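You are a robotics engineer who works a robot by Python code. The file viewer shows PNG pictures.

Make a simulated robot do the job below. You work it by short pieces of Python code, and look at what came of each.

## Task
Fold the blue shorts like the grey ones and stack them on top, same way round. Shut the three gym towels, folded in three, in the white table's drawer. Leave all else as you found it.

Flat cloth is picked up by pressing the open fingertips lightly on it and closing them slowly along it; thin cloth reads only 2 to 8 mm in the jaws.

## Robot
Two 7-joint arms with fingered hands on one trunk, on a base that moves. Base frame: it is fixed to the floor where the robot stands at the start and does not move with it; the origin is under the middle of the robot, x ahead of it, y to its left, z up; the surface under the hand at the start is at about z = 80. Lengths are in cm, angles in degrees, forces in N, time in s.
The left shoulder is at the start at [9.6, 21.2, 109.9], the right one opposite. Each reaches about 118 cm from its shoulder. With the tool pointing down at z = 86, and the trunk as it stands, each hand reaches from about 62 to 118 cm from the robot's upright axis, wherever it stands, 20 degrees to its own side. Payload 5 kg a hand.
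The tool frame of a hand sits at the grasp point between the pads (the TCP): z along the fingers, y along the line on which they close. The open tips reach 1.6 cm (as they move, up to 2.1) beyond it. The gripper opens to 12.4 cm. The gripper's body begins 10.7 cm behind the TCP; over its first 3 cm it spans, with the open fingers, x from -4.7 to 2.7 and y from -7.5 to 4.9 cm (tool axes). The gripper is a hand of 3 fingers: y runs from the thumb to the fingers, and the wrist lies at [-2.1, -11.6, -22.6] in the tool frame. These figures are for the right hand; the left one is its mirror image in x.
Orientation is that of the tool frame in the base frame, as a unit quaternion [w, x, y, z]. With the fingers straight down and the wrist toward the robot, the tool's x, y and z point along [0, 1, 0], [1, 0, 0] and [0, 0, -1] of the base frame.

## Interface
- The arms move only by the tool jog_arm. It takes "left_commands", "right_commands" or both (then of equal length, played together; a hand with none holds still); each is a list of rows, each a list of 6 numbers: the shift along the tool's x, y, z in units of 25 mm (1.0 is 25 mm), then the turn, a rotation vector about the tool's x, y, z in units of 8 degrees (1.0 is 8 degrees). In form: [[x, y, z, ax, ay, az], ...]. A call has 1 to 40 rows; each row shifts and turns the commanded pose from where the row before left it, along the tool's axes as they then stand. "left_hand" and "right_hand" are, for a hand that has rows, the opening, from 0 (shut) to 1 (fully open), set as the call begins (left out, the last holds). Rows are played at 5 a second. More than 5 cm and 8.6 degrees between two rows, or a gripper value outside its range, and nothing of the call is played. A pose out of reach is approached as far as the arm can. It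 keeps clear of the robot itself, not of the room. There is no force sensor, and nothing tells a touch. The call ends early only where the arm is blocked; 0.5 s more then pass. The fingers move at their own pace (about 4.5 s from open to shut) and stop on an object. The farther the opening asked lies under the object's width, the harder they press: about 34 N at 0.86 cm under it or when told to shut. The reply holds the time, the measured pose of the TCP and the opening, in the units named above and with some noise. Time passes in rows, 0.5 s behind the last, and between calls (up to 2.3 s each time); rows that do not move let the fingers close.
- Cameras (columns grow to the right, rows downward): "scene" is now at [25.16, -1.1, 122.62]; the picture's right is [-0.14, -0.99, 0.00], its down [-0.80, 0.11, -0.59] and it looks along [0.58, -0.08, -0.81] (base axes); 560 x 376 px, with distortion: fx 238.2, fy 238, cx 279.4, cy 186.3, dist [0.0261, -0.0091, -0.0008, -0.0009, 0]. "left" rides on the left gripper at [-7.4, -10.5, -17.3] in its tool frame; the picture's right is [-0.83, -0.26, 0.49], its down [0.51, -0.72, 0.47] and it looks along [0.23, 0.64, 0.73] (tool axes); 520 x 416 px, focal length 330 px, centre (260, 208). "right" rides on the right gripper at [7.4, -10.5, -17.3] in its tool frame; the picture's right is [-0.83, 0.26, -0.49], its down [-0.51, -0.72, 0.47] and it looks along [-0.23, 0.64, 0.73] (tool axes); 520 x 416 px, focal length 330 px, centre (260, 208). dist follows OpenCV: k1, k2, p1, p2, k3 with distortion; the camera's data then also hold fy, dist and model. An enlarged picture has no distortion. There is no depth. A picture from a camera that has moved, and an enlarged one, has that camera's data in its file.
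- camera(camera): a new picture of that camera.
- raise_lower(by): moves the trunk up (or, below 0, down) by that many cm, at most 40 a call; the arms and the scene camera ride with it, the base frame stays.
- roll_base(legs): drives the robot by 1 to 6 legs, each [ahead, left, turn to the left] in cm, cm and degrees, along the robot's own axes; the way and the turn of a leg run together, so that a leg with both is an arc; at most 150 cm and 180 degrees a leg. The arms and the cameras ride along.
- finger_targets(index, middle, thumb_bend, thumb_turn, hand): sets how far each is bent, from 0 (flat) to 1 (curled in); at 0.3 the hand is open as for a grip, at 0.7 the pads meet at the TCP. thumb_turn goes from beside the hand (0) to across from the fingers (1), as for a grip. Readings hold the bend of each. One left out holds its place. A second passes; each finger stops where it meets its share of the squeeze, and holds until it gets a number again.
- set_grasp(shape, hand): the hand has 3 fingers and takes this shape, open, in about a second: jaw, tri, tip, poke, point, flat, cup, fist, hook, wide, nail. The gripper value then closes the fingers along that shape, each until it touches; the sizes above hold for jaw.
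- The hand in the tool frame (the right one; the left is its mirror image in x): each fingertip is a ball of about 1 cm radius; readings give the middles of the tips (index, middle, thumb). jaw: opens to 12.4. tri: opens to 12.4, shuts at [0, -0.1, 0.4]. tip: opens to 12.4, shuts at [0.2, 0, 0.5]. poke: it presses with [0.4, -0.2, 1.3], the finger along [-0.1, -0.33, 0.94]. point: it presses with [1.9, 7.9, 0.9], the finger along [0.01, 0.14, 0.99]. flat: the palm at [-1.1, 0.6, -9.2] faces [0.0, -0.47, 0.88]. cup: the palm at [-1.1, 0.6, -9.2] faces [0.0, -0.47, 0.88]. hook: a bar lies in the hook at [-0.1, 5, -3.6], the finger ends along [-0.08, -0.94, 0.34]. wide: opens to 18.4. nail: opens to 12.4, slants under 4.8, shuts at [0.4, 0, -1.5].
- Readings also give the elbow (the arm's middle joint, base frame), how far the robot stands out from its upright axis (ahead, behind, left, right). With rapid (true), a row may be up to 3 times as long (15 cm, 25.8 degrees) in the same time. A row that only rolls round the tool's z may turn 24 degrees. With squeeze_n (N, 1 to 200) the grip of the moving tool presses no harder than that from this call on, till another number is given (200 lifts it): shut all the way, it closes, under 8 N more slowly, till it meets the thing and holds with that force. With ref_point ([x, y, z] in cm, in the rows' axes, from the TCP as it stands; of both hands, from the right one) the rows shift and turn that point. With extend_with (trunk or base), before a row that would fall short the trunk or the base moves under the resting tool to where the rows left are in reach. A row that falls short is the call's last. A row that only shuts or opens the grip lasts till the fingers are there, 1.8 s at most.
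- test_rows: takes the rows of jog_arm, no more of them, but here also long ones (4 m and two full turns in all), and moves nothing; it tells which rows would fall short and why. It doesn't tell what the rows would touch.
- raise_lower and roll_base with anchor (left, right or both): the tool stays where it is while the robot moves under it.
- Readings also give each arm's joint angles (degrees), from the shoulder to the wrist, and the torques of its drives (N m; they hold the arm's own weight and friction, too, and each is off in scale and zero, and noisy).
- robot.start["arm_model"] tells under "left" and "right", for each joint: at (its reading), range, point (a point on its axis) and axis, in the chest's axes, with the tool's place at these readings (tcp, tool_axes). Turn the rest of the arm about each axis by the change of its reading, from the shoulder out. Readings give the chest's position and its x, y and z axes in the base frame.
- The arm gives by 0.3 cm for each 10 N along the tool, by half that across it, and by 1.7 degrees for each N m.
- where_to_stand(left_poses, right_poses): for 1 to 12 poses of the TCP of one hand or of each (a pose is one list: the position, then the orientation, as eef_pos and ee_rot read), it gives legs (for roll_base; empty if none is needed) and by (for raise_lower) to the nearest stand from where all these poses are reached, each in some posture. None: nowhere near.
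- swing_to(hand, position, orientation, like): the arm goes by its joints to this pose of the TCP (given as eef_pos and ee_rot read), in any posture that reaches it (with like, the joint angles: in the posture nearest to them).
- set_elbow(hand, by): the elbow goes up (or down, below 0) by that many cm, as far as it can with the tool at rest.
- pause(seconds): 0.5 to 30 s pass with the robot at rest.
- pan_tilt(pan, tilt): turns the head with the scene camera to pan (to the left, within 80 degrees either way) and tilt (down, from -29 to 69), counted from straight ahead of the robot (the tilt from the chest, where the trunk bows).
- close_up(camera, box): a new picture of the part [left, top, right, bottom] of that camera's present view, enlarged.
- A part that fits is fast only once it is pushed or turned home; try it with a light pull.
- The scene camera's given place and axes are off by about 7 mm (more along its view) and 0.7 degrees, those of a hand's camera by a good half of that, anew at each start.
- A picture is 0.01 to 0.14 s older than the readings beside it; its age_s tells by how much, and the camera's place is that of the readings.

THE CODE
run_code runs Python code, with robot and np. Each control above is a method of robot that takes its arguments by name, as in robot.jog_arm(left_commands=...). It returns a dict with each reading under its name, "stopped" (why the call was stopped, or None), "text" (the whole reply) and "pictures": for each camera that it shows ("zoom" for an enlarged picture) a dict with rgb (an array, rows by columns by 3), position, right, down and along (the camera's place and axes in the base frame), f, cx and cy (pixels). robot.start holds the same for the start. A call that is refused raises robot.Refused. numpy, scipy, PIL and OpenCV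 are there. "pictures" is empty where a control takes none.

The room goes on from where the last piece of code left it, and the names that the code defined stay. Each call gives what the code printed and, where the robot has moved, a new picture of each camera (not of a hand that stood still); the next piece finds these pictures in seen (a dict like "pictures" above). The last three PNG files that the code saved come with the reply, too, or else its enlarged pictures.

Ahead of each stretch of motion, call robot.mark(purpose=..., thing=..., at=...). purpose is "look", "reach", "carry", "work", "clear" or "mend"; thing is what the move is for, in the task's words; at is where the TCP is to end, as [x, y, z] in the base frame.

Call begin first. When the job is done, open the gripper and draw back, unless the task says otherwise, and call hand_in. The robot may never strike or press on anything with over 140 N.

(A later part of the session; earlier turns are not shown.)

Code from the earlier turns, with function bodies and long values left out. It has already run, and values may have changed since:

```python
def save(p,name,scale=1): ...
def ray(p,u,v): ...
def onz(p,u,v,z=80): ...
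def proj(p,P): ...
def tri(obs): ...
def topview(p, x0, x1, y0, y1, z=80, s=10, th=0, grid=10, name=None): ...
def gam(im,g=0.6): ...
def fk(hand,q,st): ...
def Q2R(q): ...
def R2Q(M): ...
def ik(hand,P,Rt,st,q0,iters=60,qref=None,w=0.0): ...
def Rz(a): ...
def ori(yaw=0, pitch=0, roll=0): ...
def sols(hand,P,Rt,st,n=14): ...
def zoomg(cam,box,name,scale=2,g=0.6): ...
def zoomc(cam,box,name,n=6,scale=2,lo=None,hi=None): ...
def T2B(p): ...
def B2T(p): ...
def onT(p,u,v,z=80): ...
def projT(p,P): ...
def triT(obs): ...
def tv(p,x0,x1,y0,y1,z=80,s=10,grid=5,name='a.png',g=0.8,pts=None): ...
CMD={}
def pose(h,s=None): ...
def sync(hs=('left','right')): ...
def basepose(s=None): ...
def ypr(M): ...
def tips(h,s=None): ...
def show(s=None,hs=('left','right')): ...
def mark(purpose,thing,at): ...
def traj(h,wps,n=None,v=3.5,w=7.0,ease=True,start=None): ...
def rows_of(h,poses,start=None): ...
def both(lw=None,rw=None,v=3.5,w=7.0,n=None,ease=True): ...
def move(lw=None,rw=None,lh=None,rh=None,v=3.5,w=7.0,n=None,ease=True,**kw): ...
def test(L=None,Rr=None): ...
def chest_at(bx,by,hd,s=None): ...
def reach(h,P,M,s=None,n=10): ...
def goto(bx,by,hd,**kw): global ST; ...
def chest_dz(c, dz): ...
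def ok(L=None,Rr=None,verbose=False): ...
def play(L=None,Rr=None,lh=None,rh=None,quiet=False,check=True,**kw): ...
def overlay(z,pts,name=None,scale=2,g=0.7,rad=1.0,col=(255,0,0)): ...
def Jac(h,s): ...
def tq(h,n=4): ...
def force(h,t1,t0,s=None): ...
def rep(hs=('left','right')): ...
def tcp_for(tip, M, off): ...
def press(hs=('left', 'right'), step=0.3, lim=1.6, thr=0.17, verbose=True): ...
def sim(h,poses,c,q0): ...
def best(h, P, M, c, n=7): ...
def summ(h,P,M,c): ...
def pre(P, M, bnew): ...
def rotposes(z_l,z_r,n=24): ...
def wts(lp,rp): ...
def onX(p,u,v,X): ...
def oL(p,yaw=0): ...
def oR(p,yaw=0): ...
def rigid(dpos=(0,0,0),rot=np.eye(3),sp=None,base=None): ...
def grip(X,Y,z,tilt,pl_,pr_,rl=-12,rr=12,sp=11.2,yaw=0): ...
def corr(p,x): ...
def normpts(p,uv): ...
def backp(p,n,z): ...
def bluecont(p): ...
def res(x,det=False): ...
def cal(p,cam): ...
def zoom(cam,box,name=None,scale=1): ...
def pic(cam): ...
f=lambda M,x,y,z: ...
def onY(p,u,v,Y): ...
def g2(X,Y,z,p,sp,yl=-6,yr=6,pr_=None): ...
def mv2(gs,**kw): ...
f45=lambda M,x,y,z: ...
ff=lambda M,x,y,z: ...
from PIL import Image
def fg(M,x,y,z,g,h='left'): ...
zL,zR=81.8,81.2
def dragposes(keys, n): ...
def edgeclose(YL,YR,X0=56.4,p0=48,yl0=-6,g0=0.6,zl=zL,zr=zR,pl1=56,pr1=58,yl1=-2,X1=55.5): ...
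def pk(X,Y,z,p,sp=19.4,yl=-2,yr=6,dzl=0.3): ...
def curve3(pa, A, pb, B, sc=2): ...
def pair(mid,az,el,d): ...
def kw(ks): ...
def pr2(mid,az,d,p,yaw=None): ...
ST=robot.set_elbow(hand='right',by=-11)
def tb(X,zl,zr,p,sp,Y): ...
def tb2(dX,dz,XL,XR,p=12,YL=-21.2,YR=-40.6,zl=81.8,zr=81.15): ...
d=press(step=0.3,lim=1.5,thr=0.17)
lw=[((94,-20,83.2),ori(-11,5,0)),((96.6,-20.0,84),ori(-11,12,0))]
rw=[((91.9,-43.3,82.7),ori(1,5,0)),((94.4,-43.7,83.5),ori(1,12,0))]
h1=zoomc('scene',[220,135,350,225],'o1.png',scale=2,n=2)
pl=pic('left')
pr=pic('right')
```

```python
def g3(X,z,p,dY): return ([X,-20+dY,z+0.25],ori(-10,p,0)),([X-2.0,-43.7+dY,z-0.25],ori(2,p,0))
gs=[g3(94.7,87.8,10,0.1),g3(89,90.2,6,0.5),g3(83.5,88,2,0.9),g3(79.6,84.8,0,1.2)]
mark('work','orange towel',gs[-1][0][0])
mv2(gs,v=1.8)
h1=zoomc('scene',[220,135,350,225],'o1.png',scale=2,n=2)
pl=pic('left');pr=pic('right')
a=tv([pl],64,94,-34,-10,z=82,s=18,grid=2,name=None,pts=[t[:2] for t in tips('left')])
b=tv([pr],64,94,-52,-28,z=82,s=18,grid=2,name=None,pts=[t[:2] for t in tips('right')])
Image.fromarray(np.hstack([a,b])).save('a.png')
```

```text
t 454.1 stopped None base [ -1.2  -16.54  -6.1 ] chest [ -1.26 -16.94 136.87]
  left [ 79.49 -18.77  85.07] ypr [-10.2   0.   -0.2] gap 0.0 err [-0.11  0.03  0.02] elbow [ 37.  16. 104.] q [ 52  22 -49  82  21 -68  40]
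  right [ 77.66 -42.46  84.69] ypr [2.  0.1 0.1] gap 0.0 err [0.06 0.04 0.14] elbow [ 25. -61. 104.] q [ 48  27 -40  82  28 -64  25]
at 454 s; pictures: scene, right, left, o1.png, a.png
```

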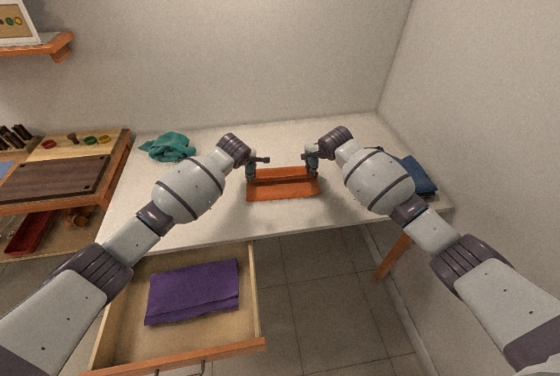

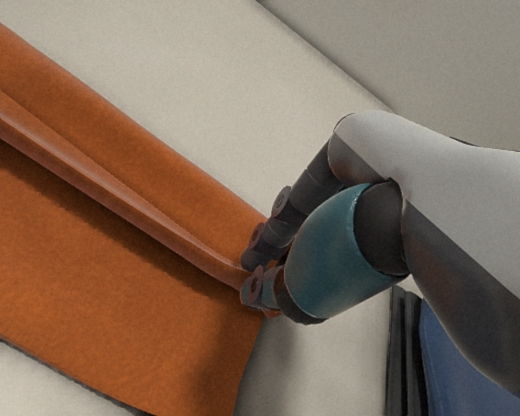

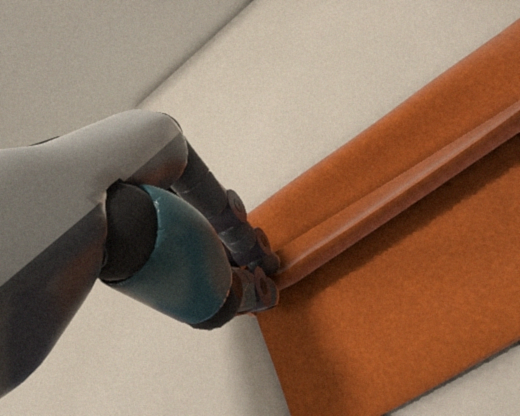

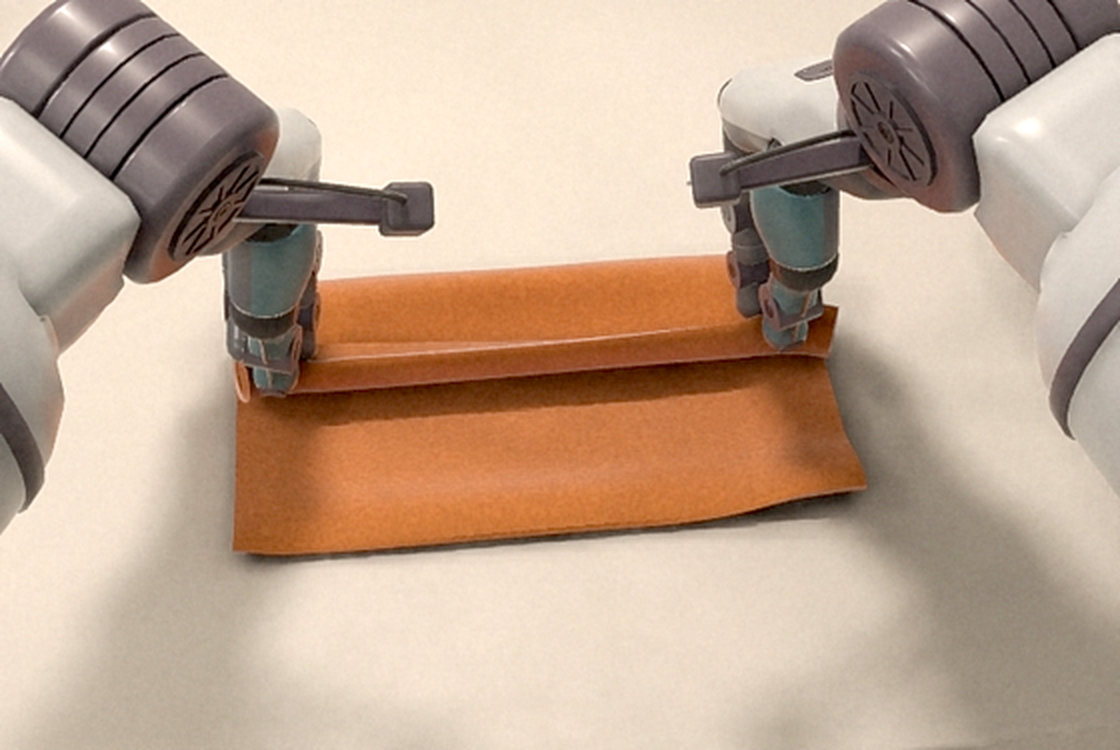

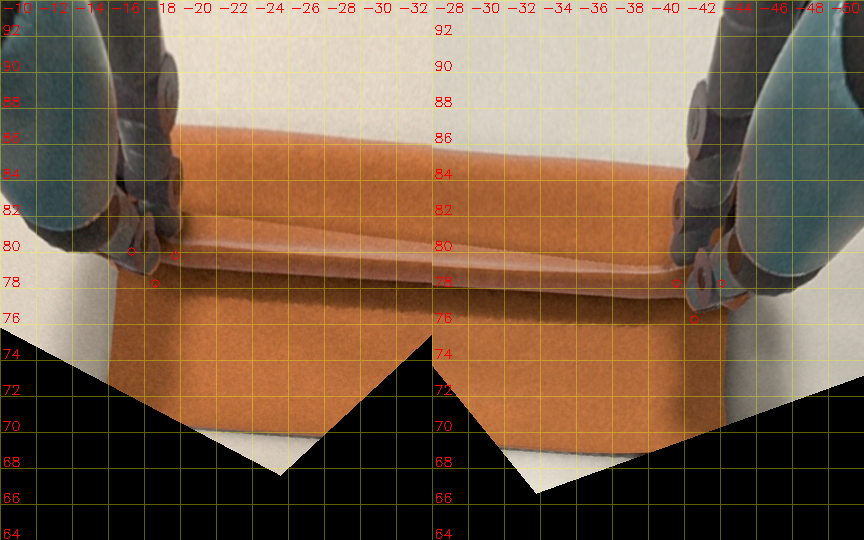

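```python
mark('clear','orange towel',(79.5,-20,86))
mv2([g3(78.6,84.2,-1,1.2)],n=2,quiet=True)
gs=[g3(78.6,84.8,-4,1.2),(ff(ori(-11,-8,0),83.3,-20.6,85.0),ff(ori(1,-8,0),81.4,-41.4,84.4))]
L,Rr=both([a for a,b in gs],[b for a,b in gs],n=7,ease=False)
play(L,Rr,lh=0.45,rh=0.45)
h1=zoomc('scene',[220,135,350,225],'o1.png',scale=2,n=2)
pl=pic('left');pr=pic('right')
a=tv([pl],64,94,-34,-10,z=82.3,s=18,grid=2,name=None,pts=[t[:2] for t in tips('left')])
b=tv([pr],64,94,-52,-28,z=82.3,s=18,grid=2,name=None,pts=[t[:2] for t in tips('right')])
Image.fromarray(np.hstack([a,b])).save('a.png')
```

```text
t 457.0 stopped None base [ -1.2  -16.54  -6.1 ] chest [ -1.25 -16.94 136.86]
  left [ 79.56 -19.88  86.07] ypr [-10.9  -7.9  -0. ] gap 5.6 err [-0.02  0.    0.03] elbow [ 39.  13. 106.] q [ 56  19 -49  77  28 -74  35]
  right [ 77.64 -41.49  85.48] ypr [ 1.2 -8.1 -0.2] gap 5.61 err [ 0.03 -0.02  0.04] elbow [ 28. -59. 105.] q [ 52  24 -41  78  31 -72  23]
at 457 s; pictures: scene, right, left, o1.png, a.png
```

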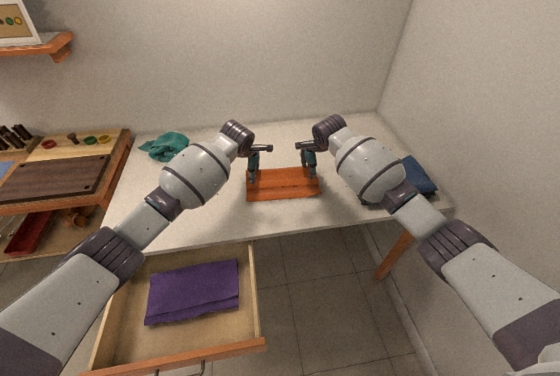

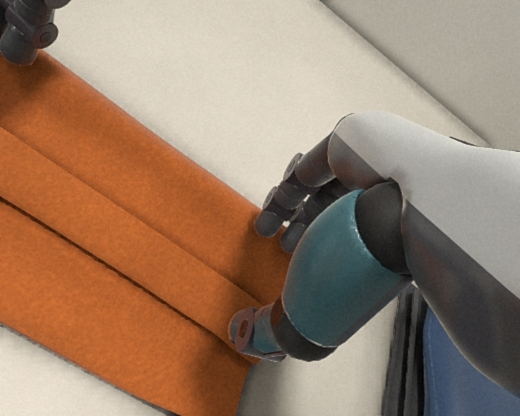

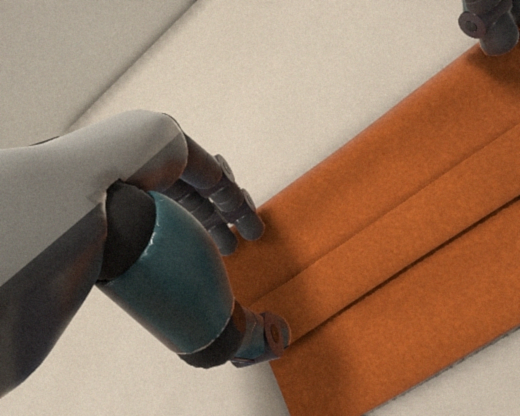

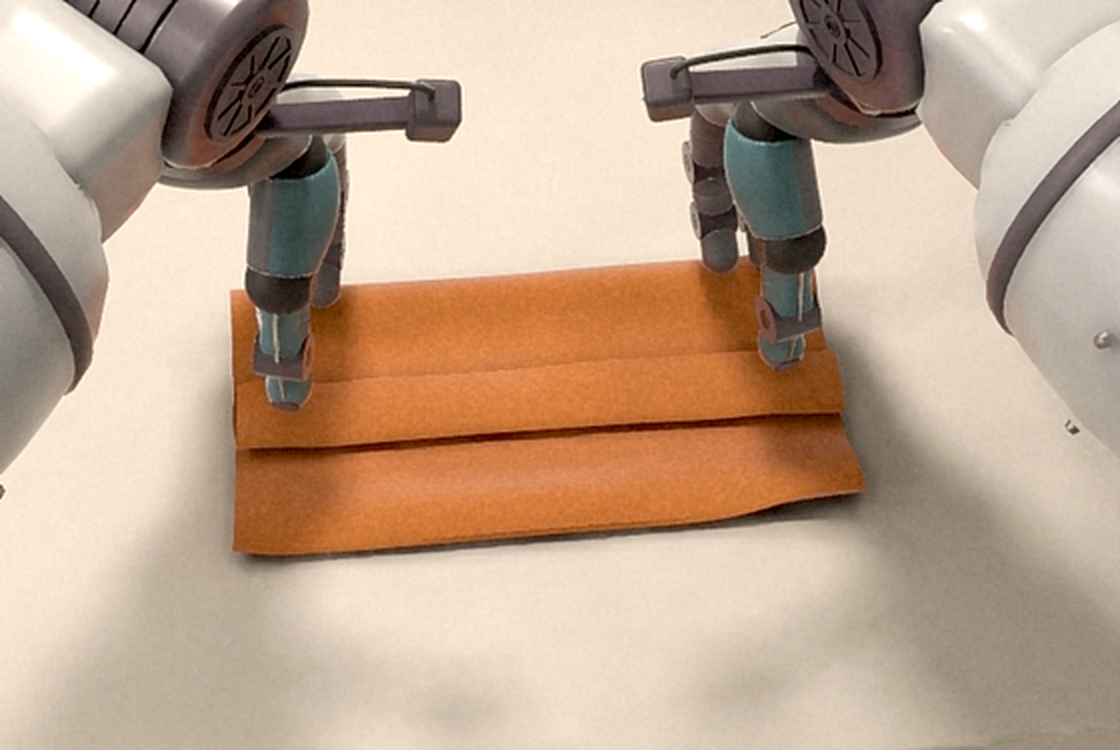

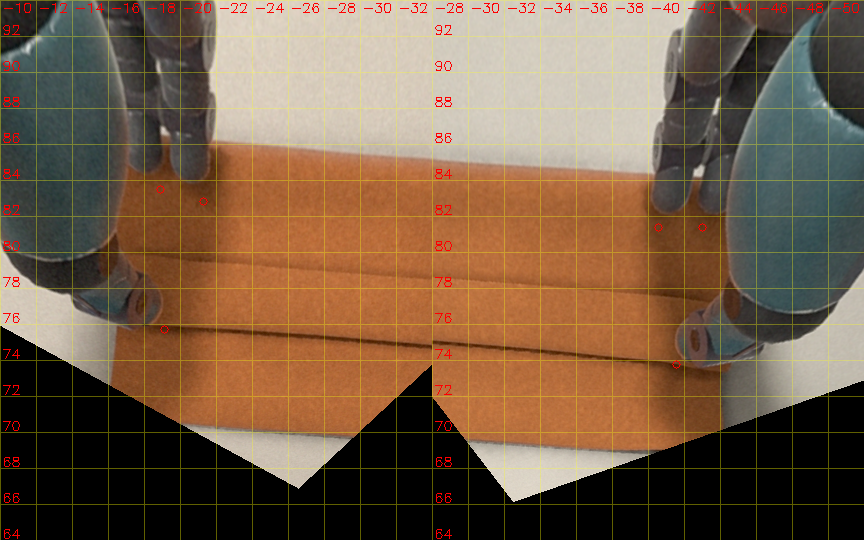

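```python
def fb(dX,dz,XL,XR,YL,YR,p=-8,zl=82.15,zr=81.5,yaw=-5): 
    d=Rz(yaw)@np.array([dX,0,0]);return ff(ori(yaw-6,p,0),XL+d[0],YL+d[1],zl+dz),ff(ori(yaw+6,p,0),XR+d[0],YR+d[1],zr+dz)
A_=(79.6,77.5,-20.8,-40.8)
mark('work','orange towel',fb(-5.5,1.4,*A_)[0][0])
mv2([fb(2.3,1.6,*A_),fb(2.0,0.35,*A_)],v=1.1,quiet=True)
gs=[fb(x,z,*A_) for x,z in [(1.2,.35),(0.3,.35),(-0.6,.7),(-1.5,1.1),(-2.5,1.4),(-3.5,1.5),(-4.5,1.5),(-5.5,1.4)]]
play([a for a,b in gs],[b for a,b in gs])
h1=zoomc('scene',[220,135,350,225],'o1.png',scale=2,n=2)
```

```text
t 460.6 stopped None base [ -1.19 -16.54  -6.1 ] chest [ -1.22 -16.92 136.87]
  left [ 70.33 -19.52  84.6 ] ypr [-10.8  -8.2  -0. ] gap 5.57 err [-0.06  0.08  0.01] elbow [ 34.  18. 103.] q [ 49  24 -50  93  25 -79  42]
  right [ 68.3  -40.46  83.96] ypr [ 1.2 -8.1 -0.2] gap 5.58 err [ 0.07 -0.07  0.02] elbow [ 21. -63. 102.] q [ 43  31 -41  94  29 -75  30]
at 461 s; pictures: scene, right, left, o1.png
```

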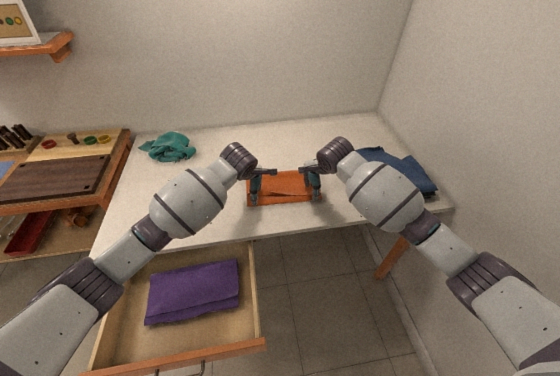

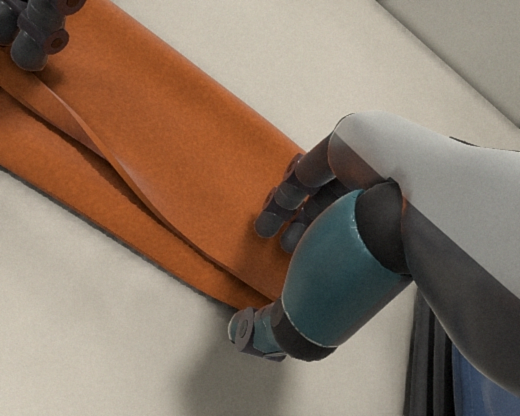

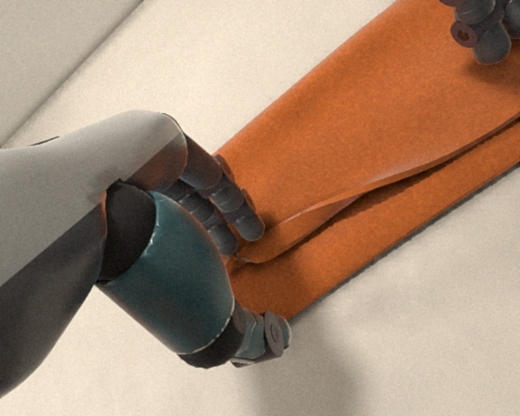

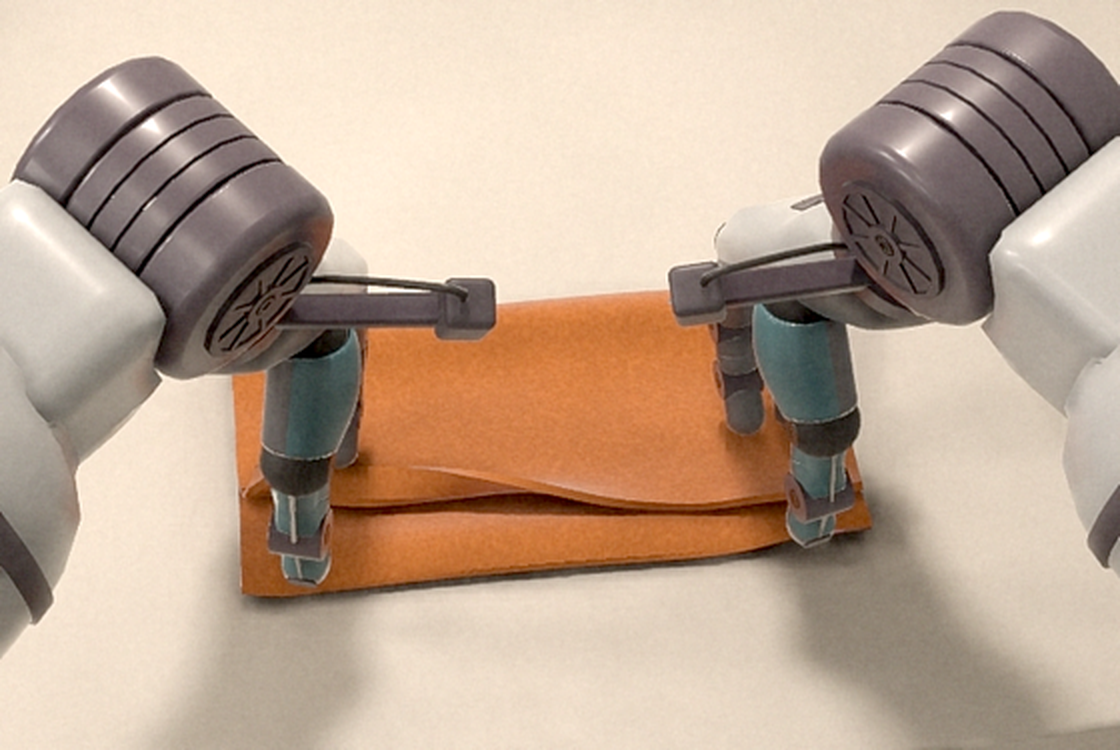

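```python
lw=[(CMD['left'][0]+[-0.6,0,1.6],None),fg(ori(-11,-2,0),73.5,-20.8,86.5,.6)]
rw=[(CMD['right'][0]+[0,0,1.6],None),fg(ori(1,-2,0),72.5,-40.3,86,.6,'right')]
mark('clear','orange towel',lw[-1][0])
move(lw,rw,lh=0.6,rh=0.6,v=1.0)
h1=zoomc('scene',[220,135,350,225],'o1.png',scale=2,n=2)
```

```text
t 462.0 stopped None base [ -1.2  -16.54  -6.1 ] chest [ -1.22 -16.94 136.87]
  left [ 68.71 -20.16  87.22] ypr [-11.   -1.9   0.1] gap 7.39 err [-0.14  0.09  0.09] elbow [ 33.  19. 102.] q [ 47  26 -50 100  19 -79  46]
  right [ 67.92 -40.07  86.66] ypr [ 1.2 -2.3  0. ] gap 7.16 err [ 0.09 -0.04  0.03] elbow [ 19. -64. 102.] q [ 41  32 -39 100  26 -74  33]
at 462 s; pictures: scene, right, left, o1.png
```

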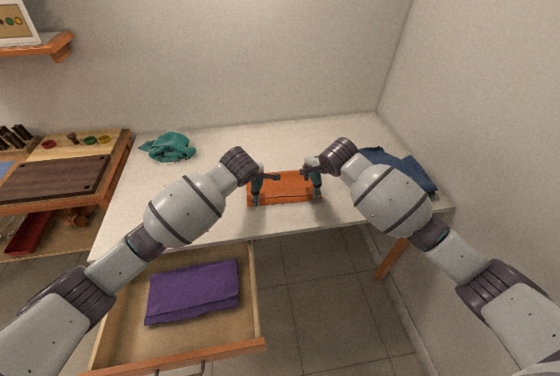

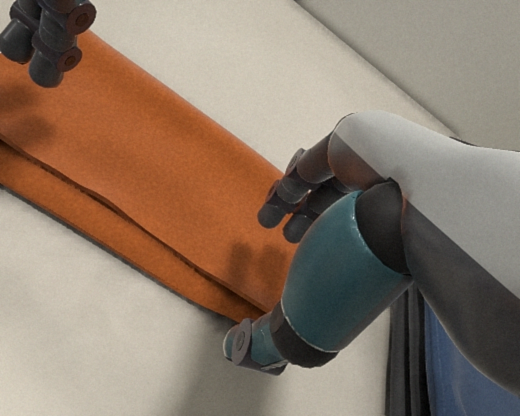

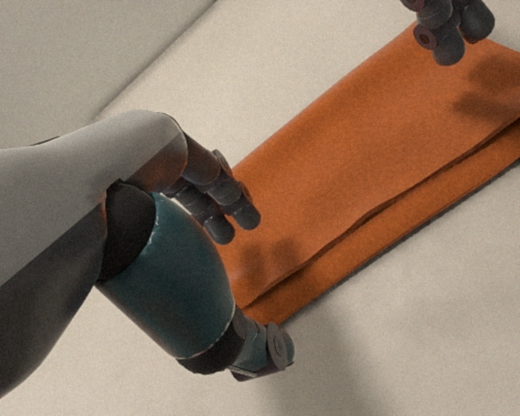

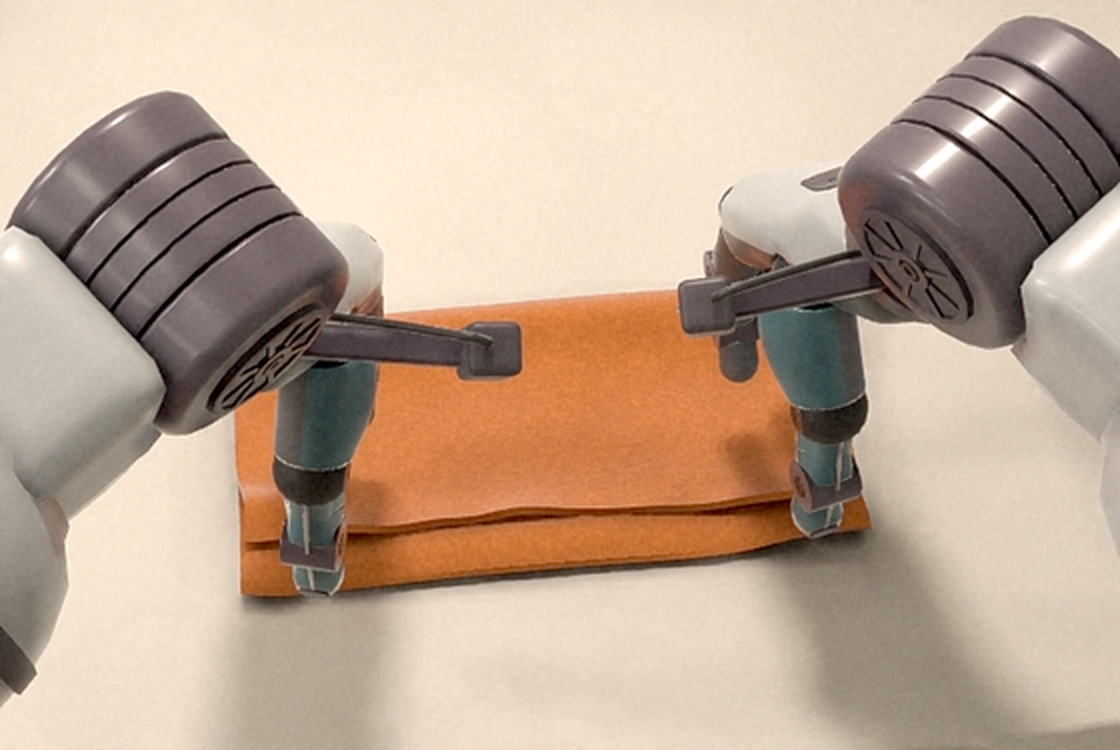

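```python
mark('reach','orange towel',CMD['left'][0])
goto(-15,-16,0,anchor='both')
pl=pic('left');pr=pic('right')
a=tv([pl],62,88,-32,-10,z=81.6,s=21,grid=2,name=None,pts=[t[:2] for t in tips('left')])
b=tv([pr],62,88,-50,-28,z=81.6,s=21,grid=2,name=None,pts=[t[:2] for t in tips('right')])
Image.fromarray(np.hstack([a,b])).save('a.png')
```

```text
t 465.6 stopped None base [-15.07 -16.45   0.  ] chest [-15.08 -16.4  136.91]
  left [ 68.79 -19.81  87.1 ] ypr [-10.7  -2.    0.1] gap 7.39 err [0. 0. 0.] elbow [ 24.  12. 107.] q [ 60  12 -52  71  24 -67  34]
  right [ 67.99 -39.79  86.6 ] ypr [ 1.1 -2.3  0.2] gap 7.16 err [0. 0. 0.] elbow [ 16. -59. 105.] q [ 50  29 -37  79  29 -67  27]
at 466 s; pictures: scene, left, a.png
```

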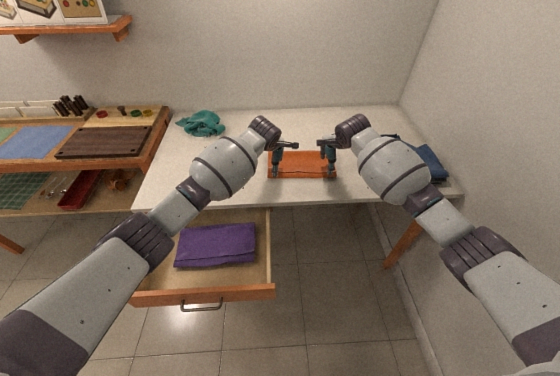

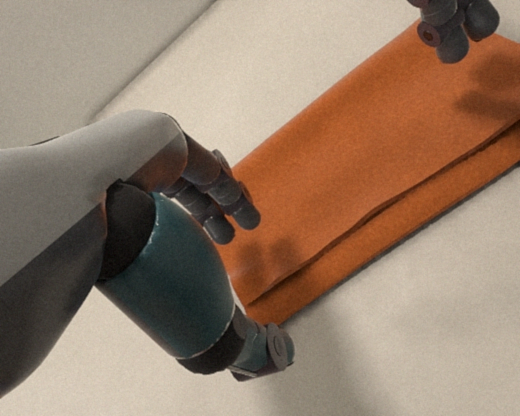

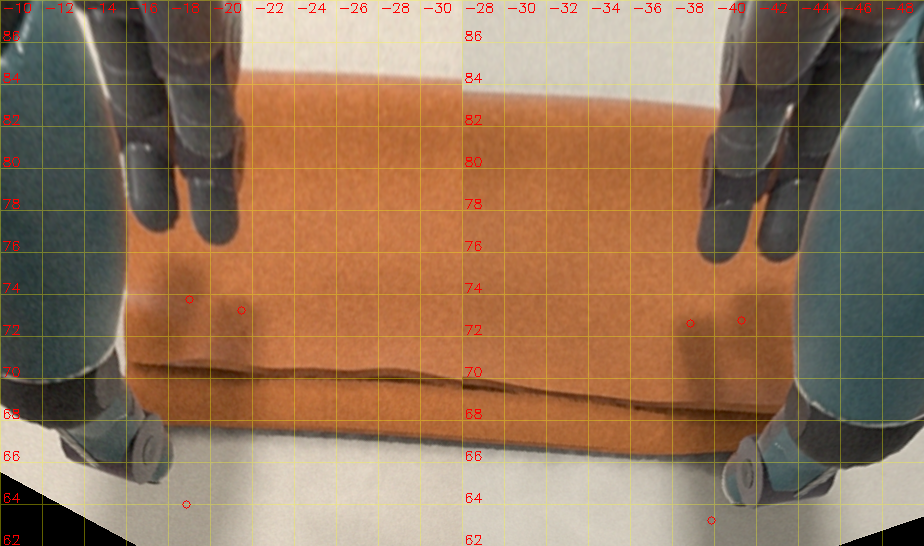

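```python
k0=(74.6,-20.5,73.1,-40.2,-11,1,0,zL,zR,.6)
a,b=dragposes([k0,k0],[1])
mark('reach','orange towel',a[0][0])
move([(a[0][0]+[0,0,1.8],a[0][1]),a[0]],[(b[0][0]+[0,0,1.8],b[0][1]),b[0]],v=1.5)
print(tips('left'),tips('right'))
k1=(62.4,-26,62.4,-45.7,-6,6,3,zL,zR,.6);ke=(56.4,-26,56.4,-45.7,-6,6,48,zL,zR,.6)
L,Rr=dragposes([k0,k1,ke],[9,10])
mark('carry','orange towel',L[-1][0])
if not ST['stopped']: play(L,Rr)
print(tips('left'),tips('right'))
zl=zoomc('left',[160,160,400,352],'zl.png',scale=2,n=2)
zr=zoomc('right',[120,160,360,352],'zr.png',scale=2,n=2)
zs=zoomc('scene',[270,165,380,239],'zs.png',scale=2,n=4)
```

```text
t 466.8 stopped None base [-15.1  -16.45   0.  ] chest [-15.35 -16.36 136.95]
  left [ 69.9  -19.92  82.63] ypr [-11.1   0.5   0. ] gap 7.42 err [-0.03  0.03  0.36] elbow [ 23.  11. 106.] q [ 58  10 -53  65  22 -60  33]
  right [ 68.25 -39.84  81.92] ypr [ 1.1  0.5 -0. ] gap 7.19 err [-0.16  0.09  0.25] elbow [ 15. -58. 104.] q [ 48  28 -38  76  26 -60  27]
[[ 74.33 -21.66  82.15]
 [ 74.82 -19.3   82.22]
 [ 65.12 -18.95  82.16]] [[ 72.98 -38.94  81.47]
 [ 73.02 -41.38  81.48]
 [ 63.46 -39.93  81.48]]
t 471.1 stopped None base [-15.1  -16.45   0.  ] chest [-15.27 -16.35 136.93]
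  left [ 52.88 -25.91  79.05] ypr [-5.6 48.4 -0.3] gap 7.48 err [-0.02  0.08  0.42] elbow [ 4. 14. 93.] q [ 29  15 -61  88 -64 -51  93]
  right [ 52.84 -45.67  78.34] ypr [ 6.4 48.3  0.1] gap 7.39 err [-0.06  0.05  0.31] elbow [-15. -54.  92.] q [  4  21  -5  94 -16   0  36]
[[ 56.16 -27.13  82.18]
 [ 56.48 -24.7   82.26]
 [ 49.97 -25.59  75.11]] [[ 56.19 -44.49  81.52]
 [ 56.51 -46.9   81.56]
 [ 49.9  -46.    74.41]]
at 472 s; pictures: scene, right, left, zl.png, zr.png, zs.png
```

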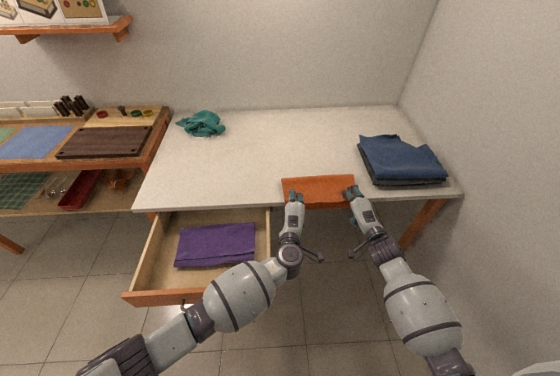

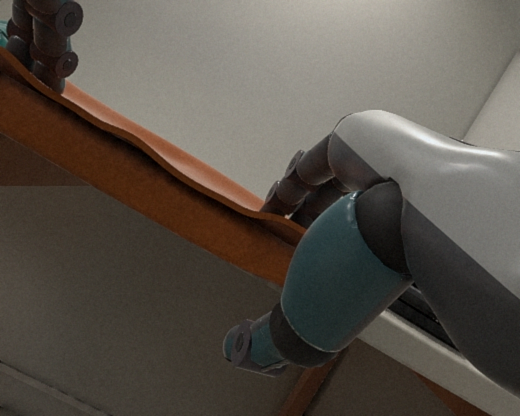

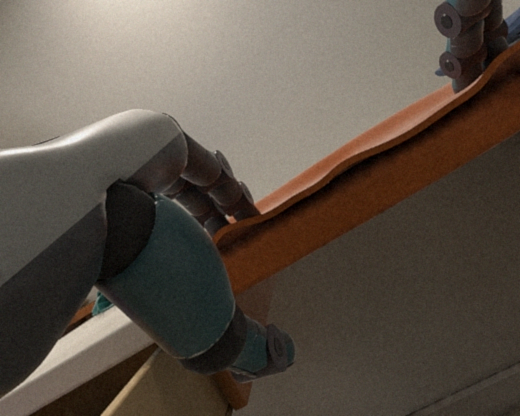

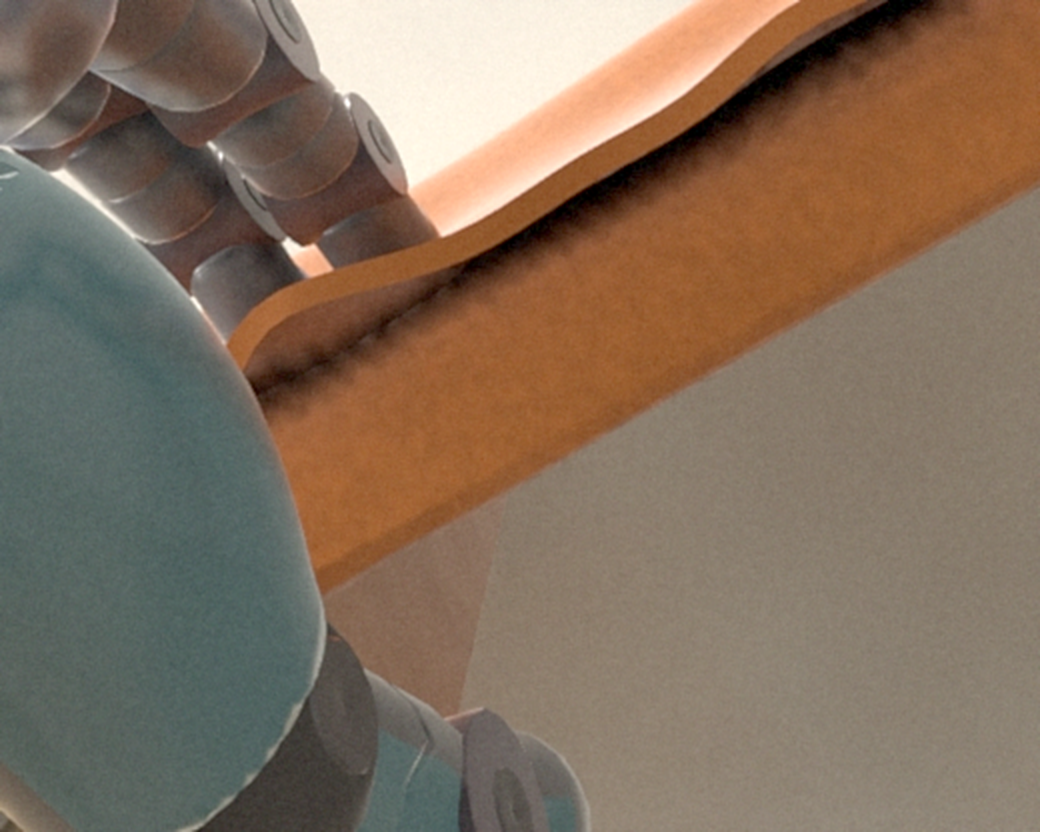

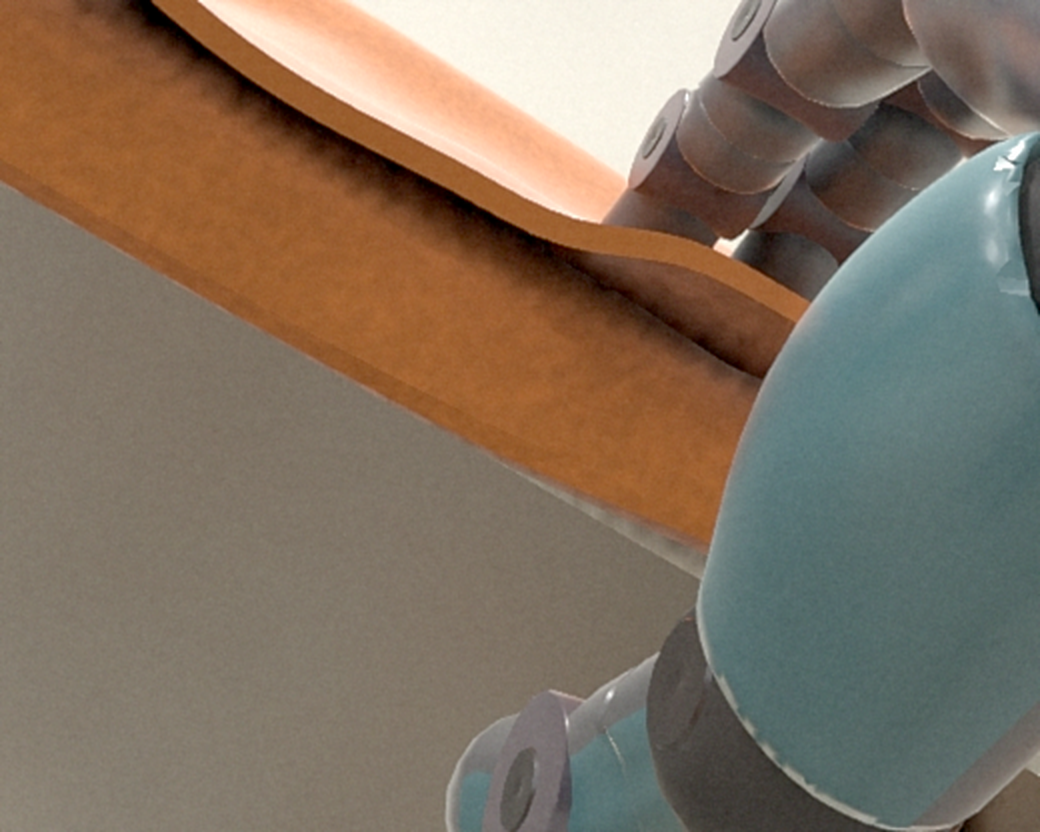

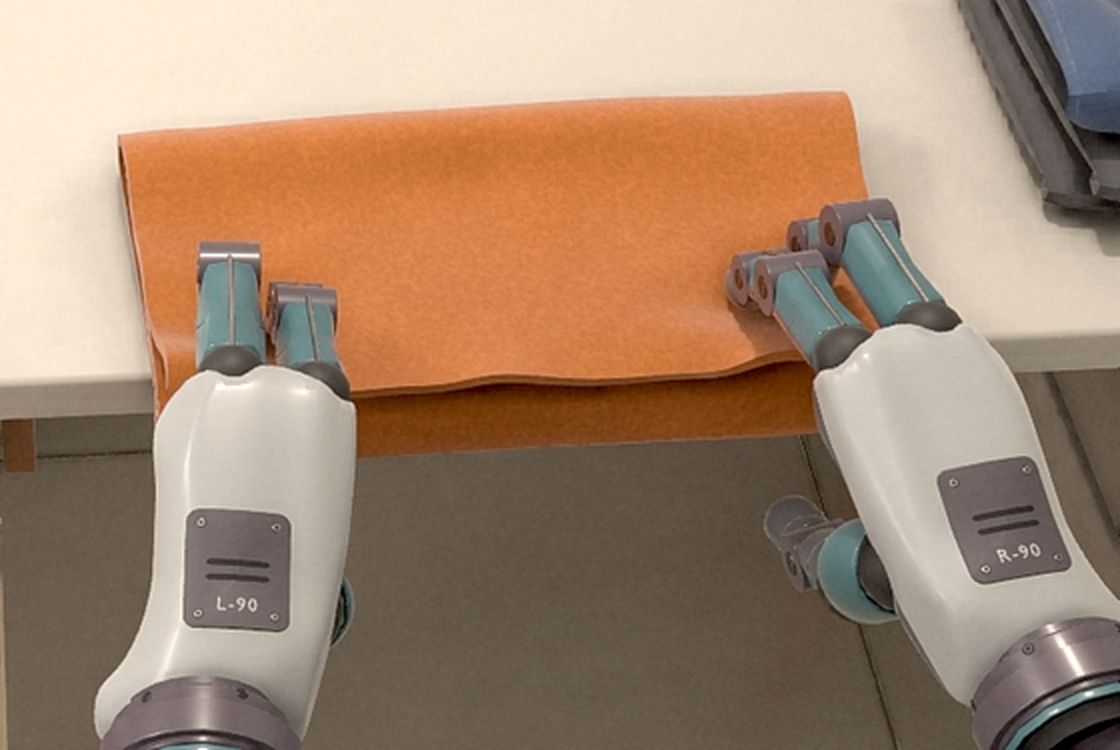

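```python
L,Rr=edgeclose(-26,-45.7)
mark('reach','orange towel',L[-1][0])
play(L,Rr,lh=0.0,rh=0.0)
print(tips('left'),tips('right'))
Image.fromarray(np.hstack([pic('left')['rgb'],pic('right')['rgb']])).save('zl.png')
if not ST['stopped'] and min(ST['left_finger_gap'],ST['right_finger_gap'])<3:
    gs=[pk(53.6,-35.7,86.5,54,19.2),pk(51.5,-30,93,49,19.2),pk(49.5,-12,93,46,19.2),pk(49.5,6,87.5,45,19.2)]
    mark('carry','orange towel',(49.5,16,87.5))
    mv2(gs,v=3.2)
    zs=zoomc('scene',[120,165,300,286],'zs.png',scale=2,n=3)
```

```text
t 475.2 stopped None base [-15.09 -16.45   0.  ] chest [-15.28 -16.35 136.9 ]
  left [ 54.12 -26.31  81.59] ypr [-1.7 56.4 -0.2] gap 0.0 err [-0.11 -0.01  0.37] elbow [ 4. 12. 92.] q [ 30  13 -62  85 -75 -56 100]
  right [ 54.17 -45.47  80.87] ypr [ 5.7 58.3  0.2] gap 0.46 err [-0.08  0.01  0.29] elbow [-14. -49.  90.] q [  4  14   1  91 -17  12  32]
[[ 55.15 -27.28  82.07]
 [ 55.2  -24.71  82.14]
 [ 53.61 -26.34  80.14]] [[ 55.21 -44.35  81.51]
 [ 55.57 -47.    81.38]
 [ 53.45 -45.53  78.82]]
t 479.8 stopped None base [-15.1  -16.46   0.  ] chest [-15.14 -16.38 136.91]
  left [49.46 15.62 87.86] ypr [-2.2 45.   0.1] gap 0.0 err [-0.04  0.02  0.06] elbow [ -9.  44. 109.] q [ 14  57 -39 111 -50 -38 103]
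  right [49.47 -3.59 87.3 ] ypr [ 5.9 45.2  0.1] gap 0.0 err [-0.03  0.01  0.1 ] elbow [ -3. -42.  90.] q [ 20   8 -49 101 -56 -48  68]
at 480 s; pictures: scene, right, left, zl.png, zs.png
```

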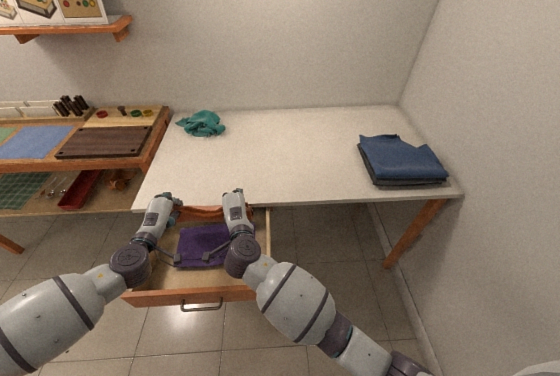

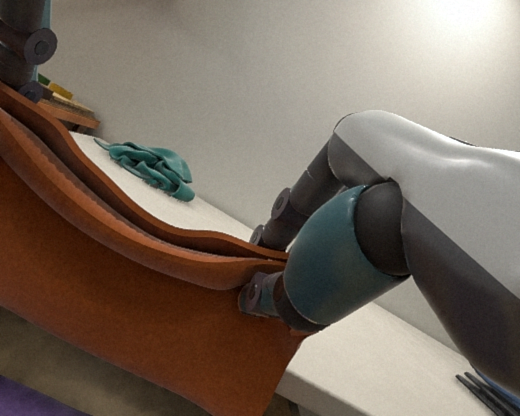

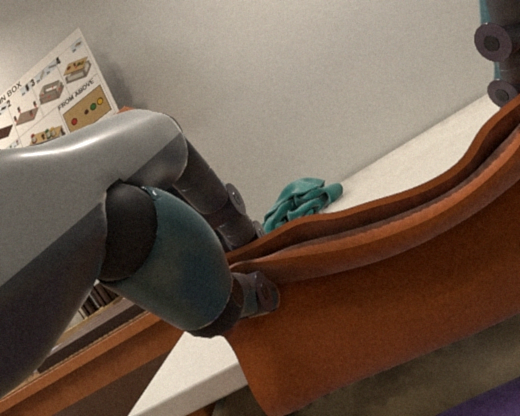

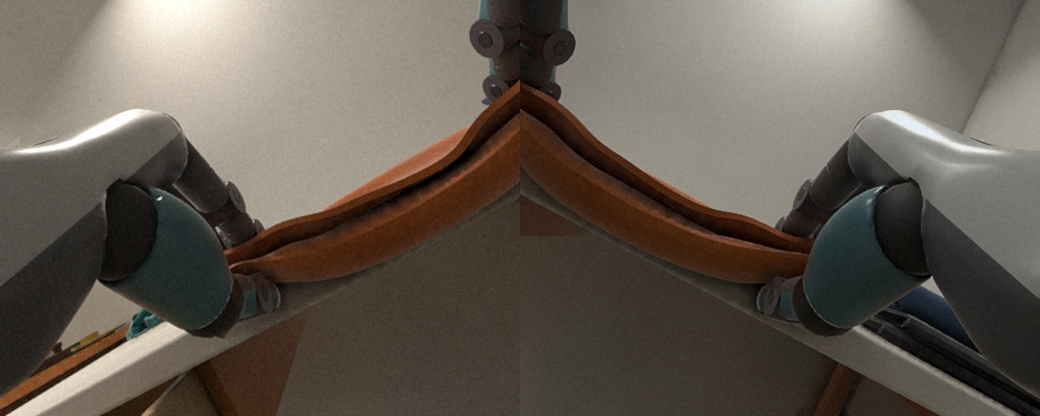

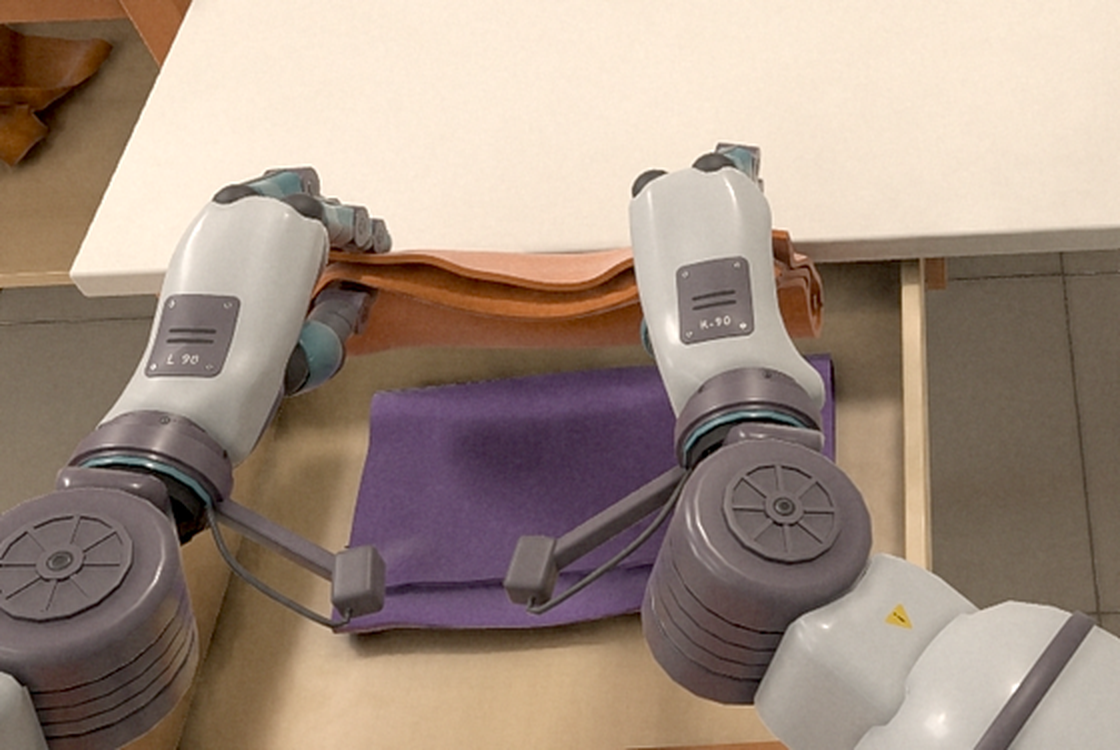

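```python
sp=19.2
gs=[pk(51.3,6,83.5,45,sp),pk(51.2,6,80.2,42,sp),pk(48.6,6,77.2,37,sp),pk(45.3,6,75.2,33,sp),pk(42.6,6,74.4,31,sp)]
mark('carry','orange towel',gs[-1][0][0])
mv2(gs,v=1.7,w=4)
zs=zoomc('scene',[120,185,300,306],'o1.png',scale=2,n=2)
if not ST['stopped']:
    gs=[pk(41.9,6,74.5,29,sp),pk(39.5,6,74.7,23,sp),pk(37,6,75.4,16,sp),pk(36.2,6,78.5,15,sp),pk(39,6,86,18,sp)]
    L,Rr=both([a for a,b in gs],[b for a,b in gs],v=1.6,w=4)
    mark('clear','orange towel',gs[-1][0][0])
    play([CMD['left']]*4+L,[CMD['right']]*4+Rr,lh=0.38,rh=0.38)
    zs=zoomc('scene',[120,185,300,306],'zs.png',scale=2,n=3)
```

```text
t 483.3 stopped None base [-15.09 -16.45   0.  ] chest [-15.15 -16.37 136.9 ]
  left [42.53 15.67 74.67] ypr [-2.  31.1  0.2] gap 0.0 err [-0.07  0.07 -0.03] elbow [-10.  43. 108.] q [ 12  56 -45 106 -43 -37  99]
  right [42.55 -3.61 74.13] ypr [ 6.1 31.2 -0.1] gap 0.0 err [-0.05 -0.01  0.03] elbow [ -7. -42.  89.] q [ 15   8 -50  96 -50 -50  66]
t 488.0 stopped None base [-15.1  -16.45   0.  ] chest [-15.12 -16.38 136.88]
  left [38.9  15.63 86.29] ypr [-1.8 17.9 -0. ] gap 4.75 err [-0.1   0.03 -0.01] elbow [ -7.  49. 119.] q [ 22  71 -50 125  -6 -48  80]
  right [38.94 -3.57 85.68] ypr [ 6.1 17.9  0.1] gap 4.72 err [-0.06  0.03 -0.02] elbow [ -4. -41.  89.] q [ 18   7 -49 114 -27 -73  45]
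at 488 s; pictures: scene, right, left, o1.png, zs.png
```

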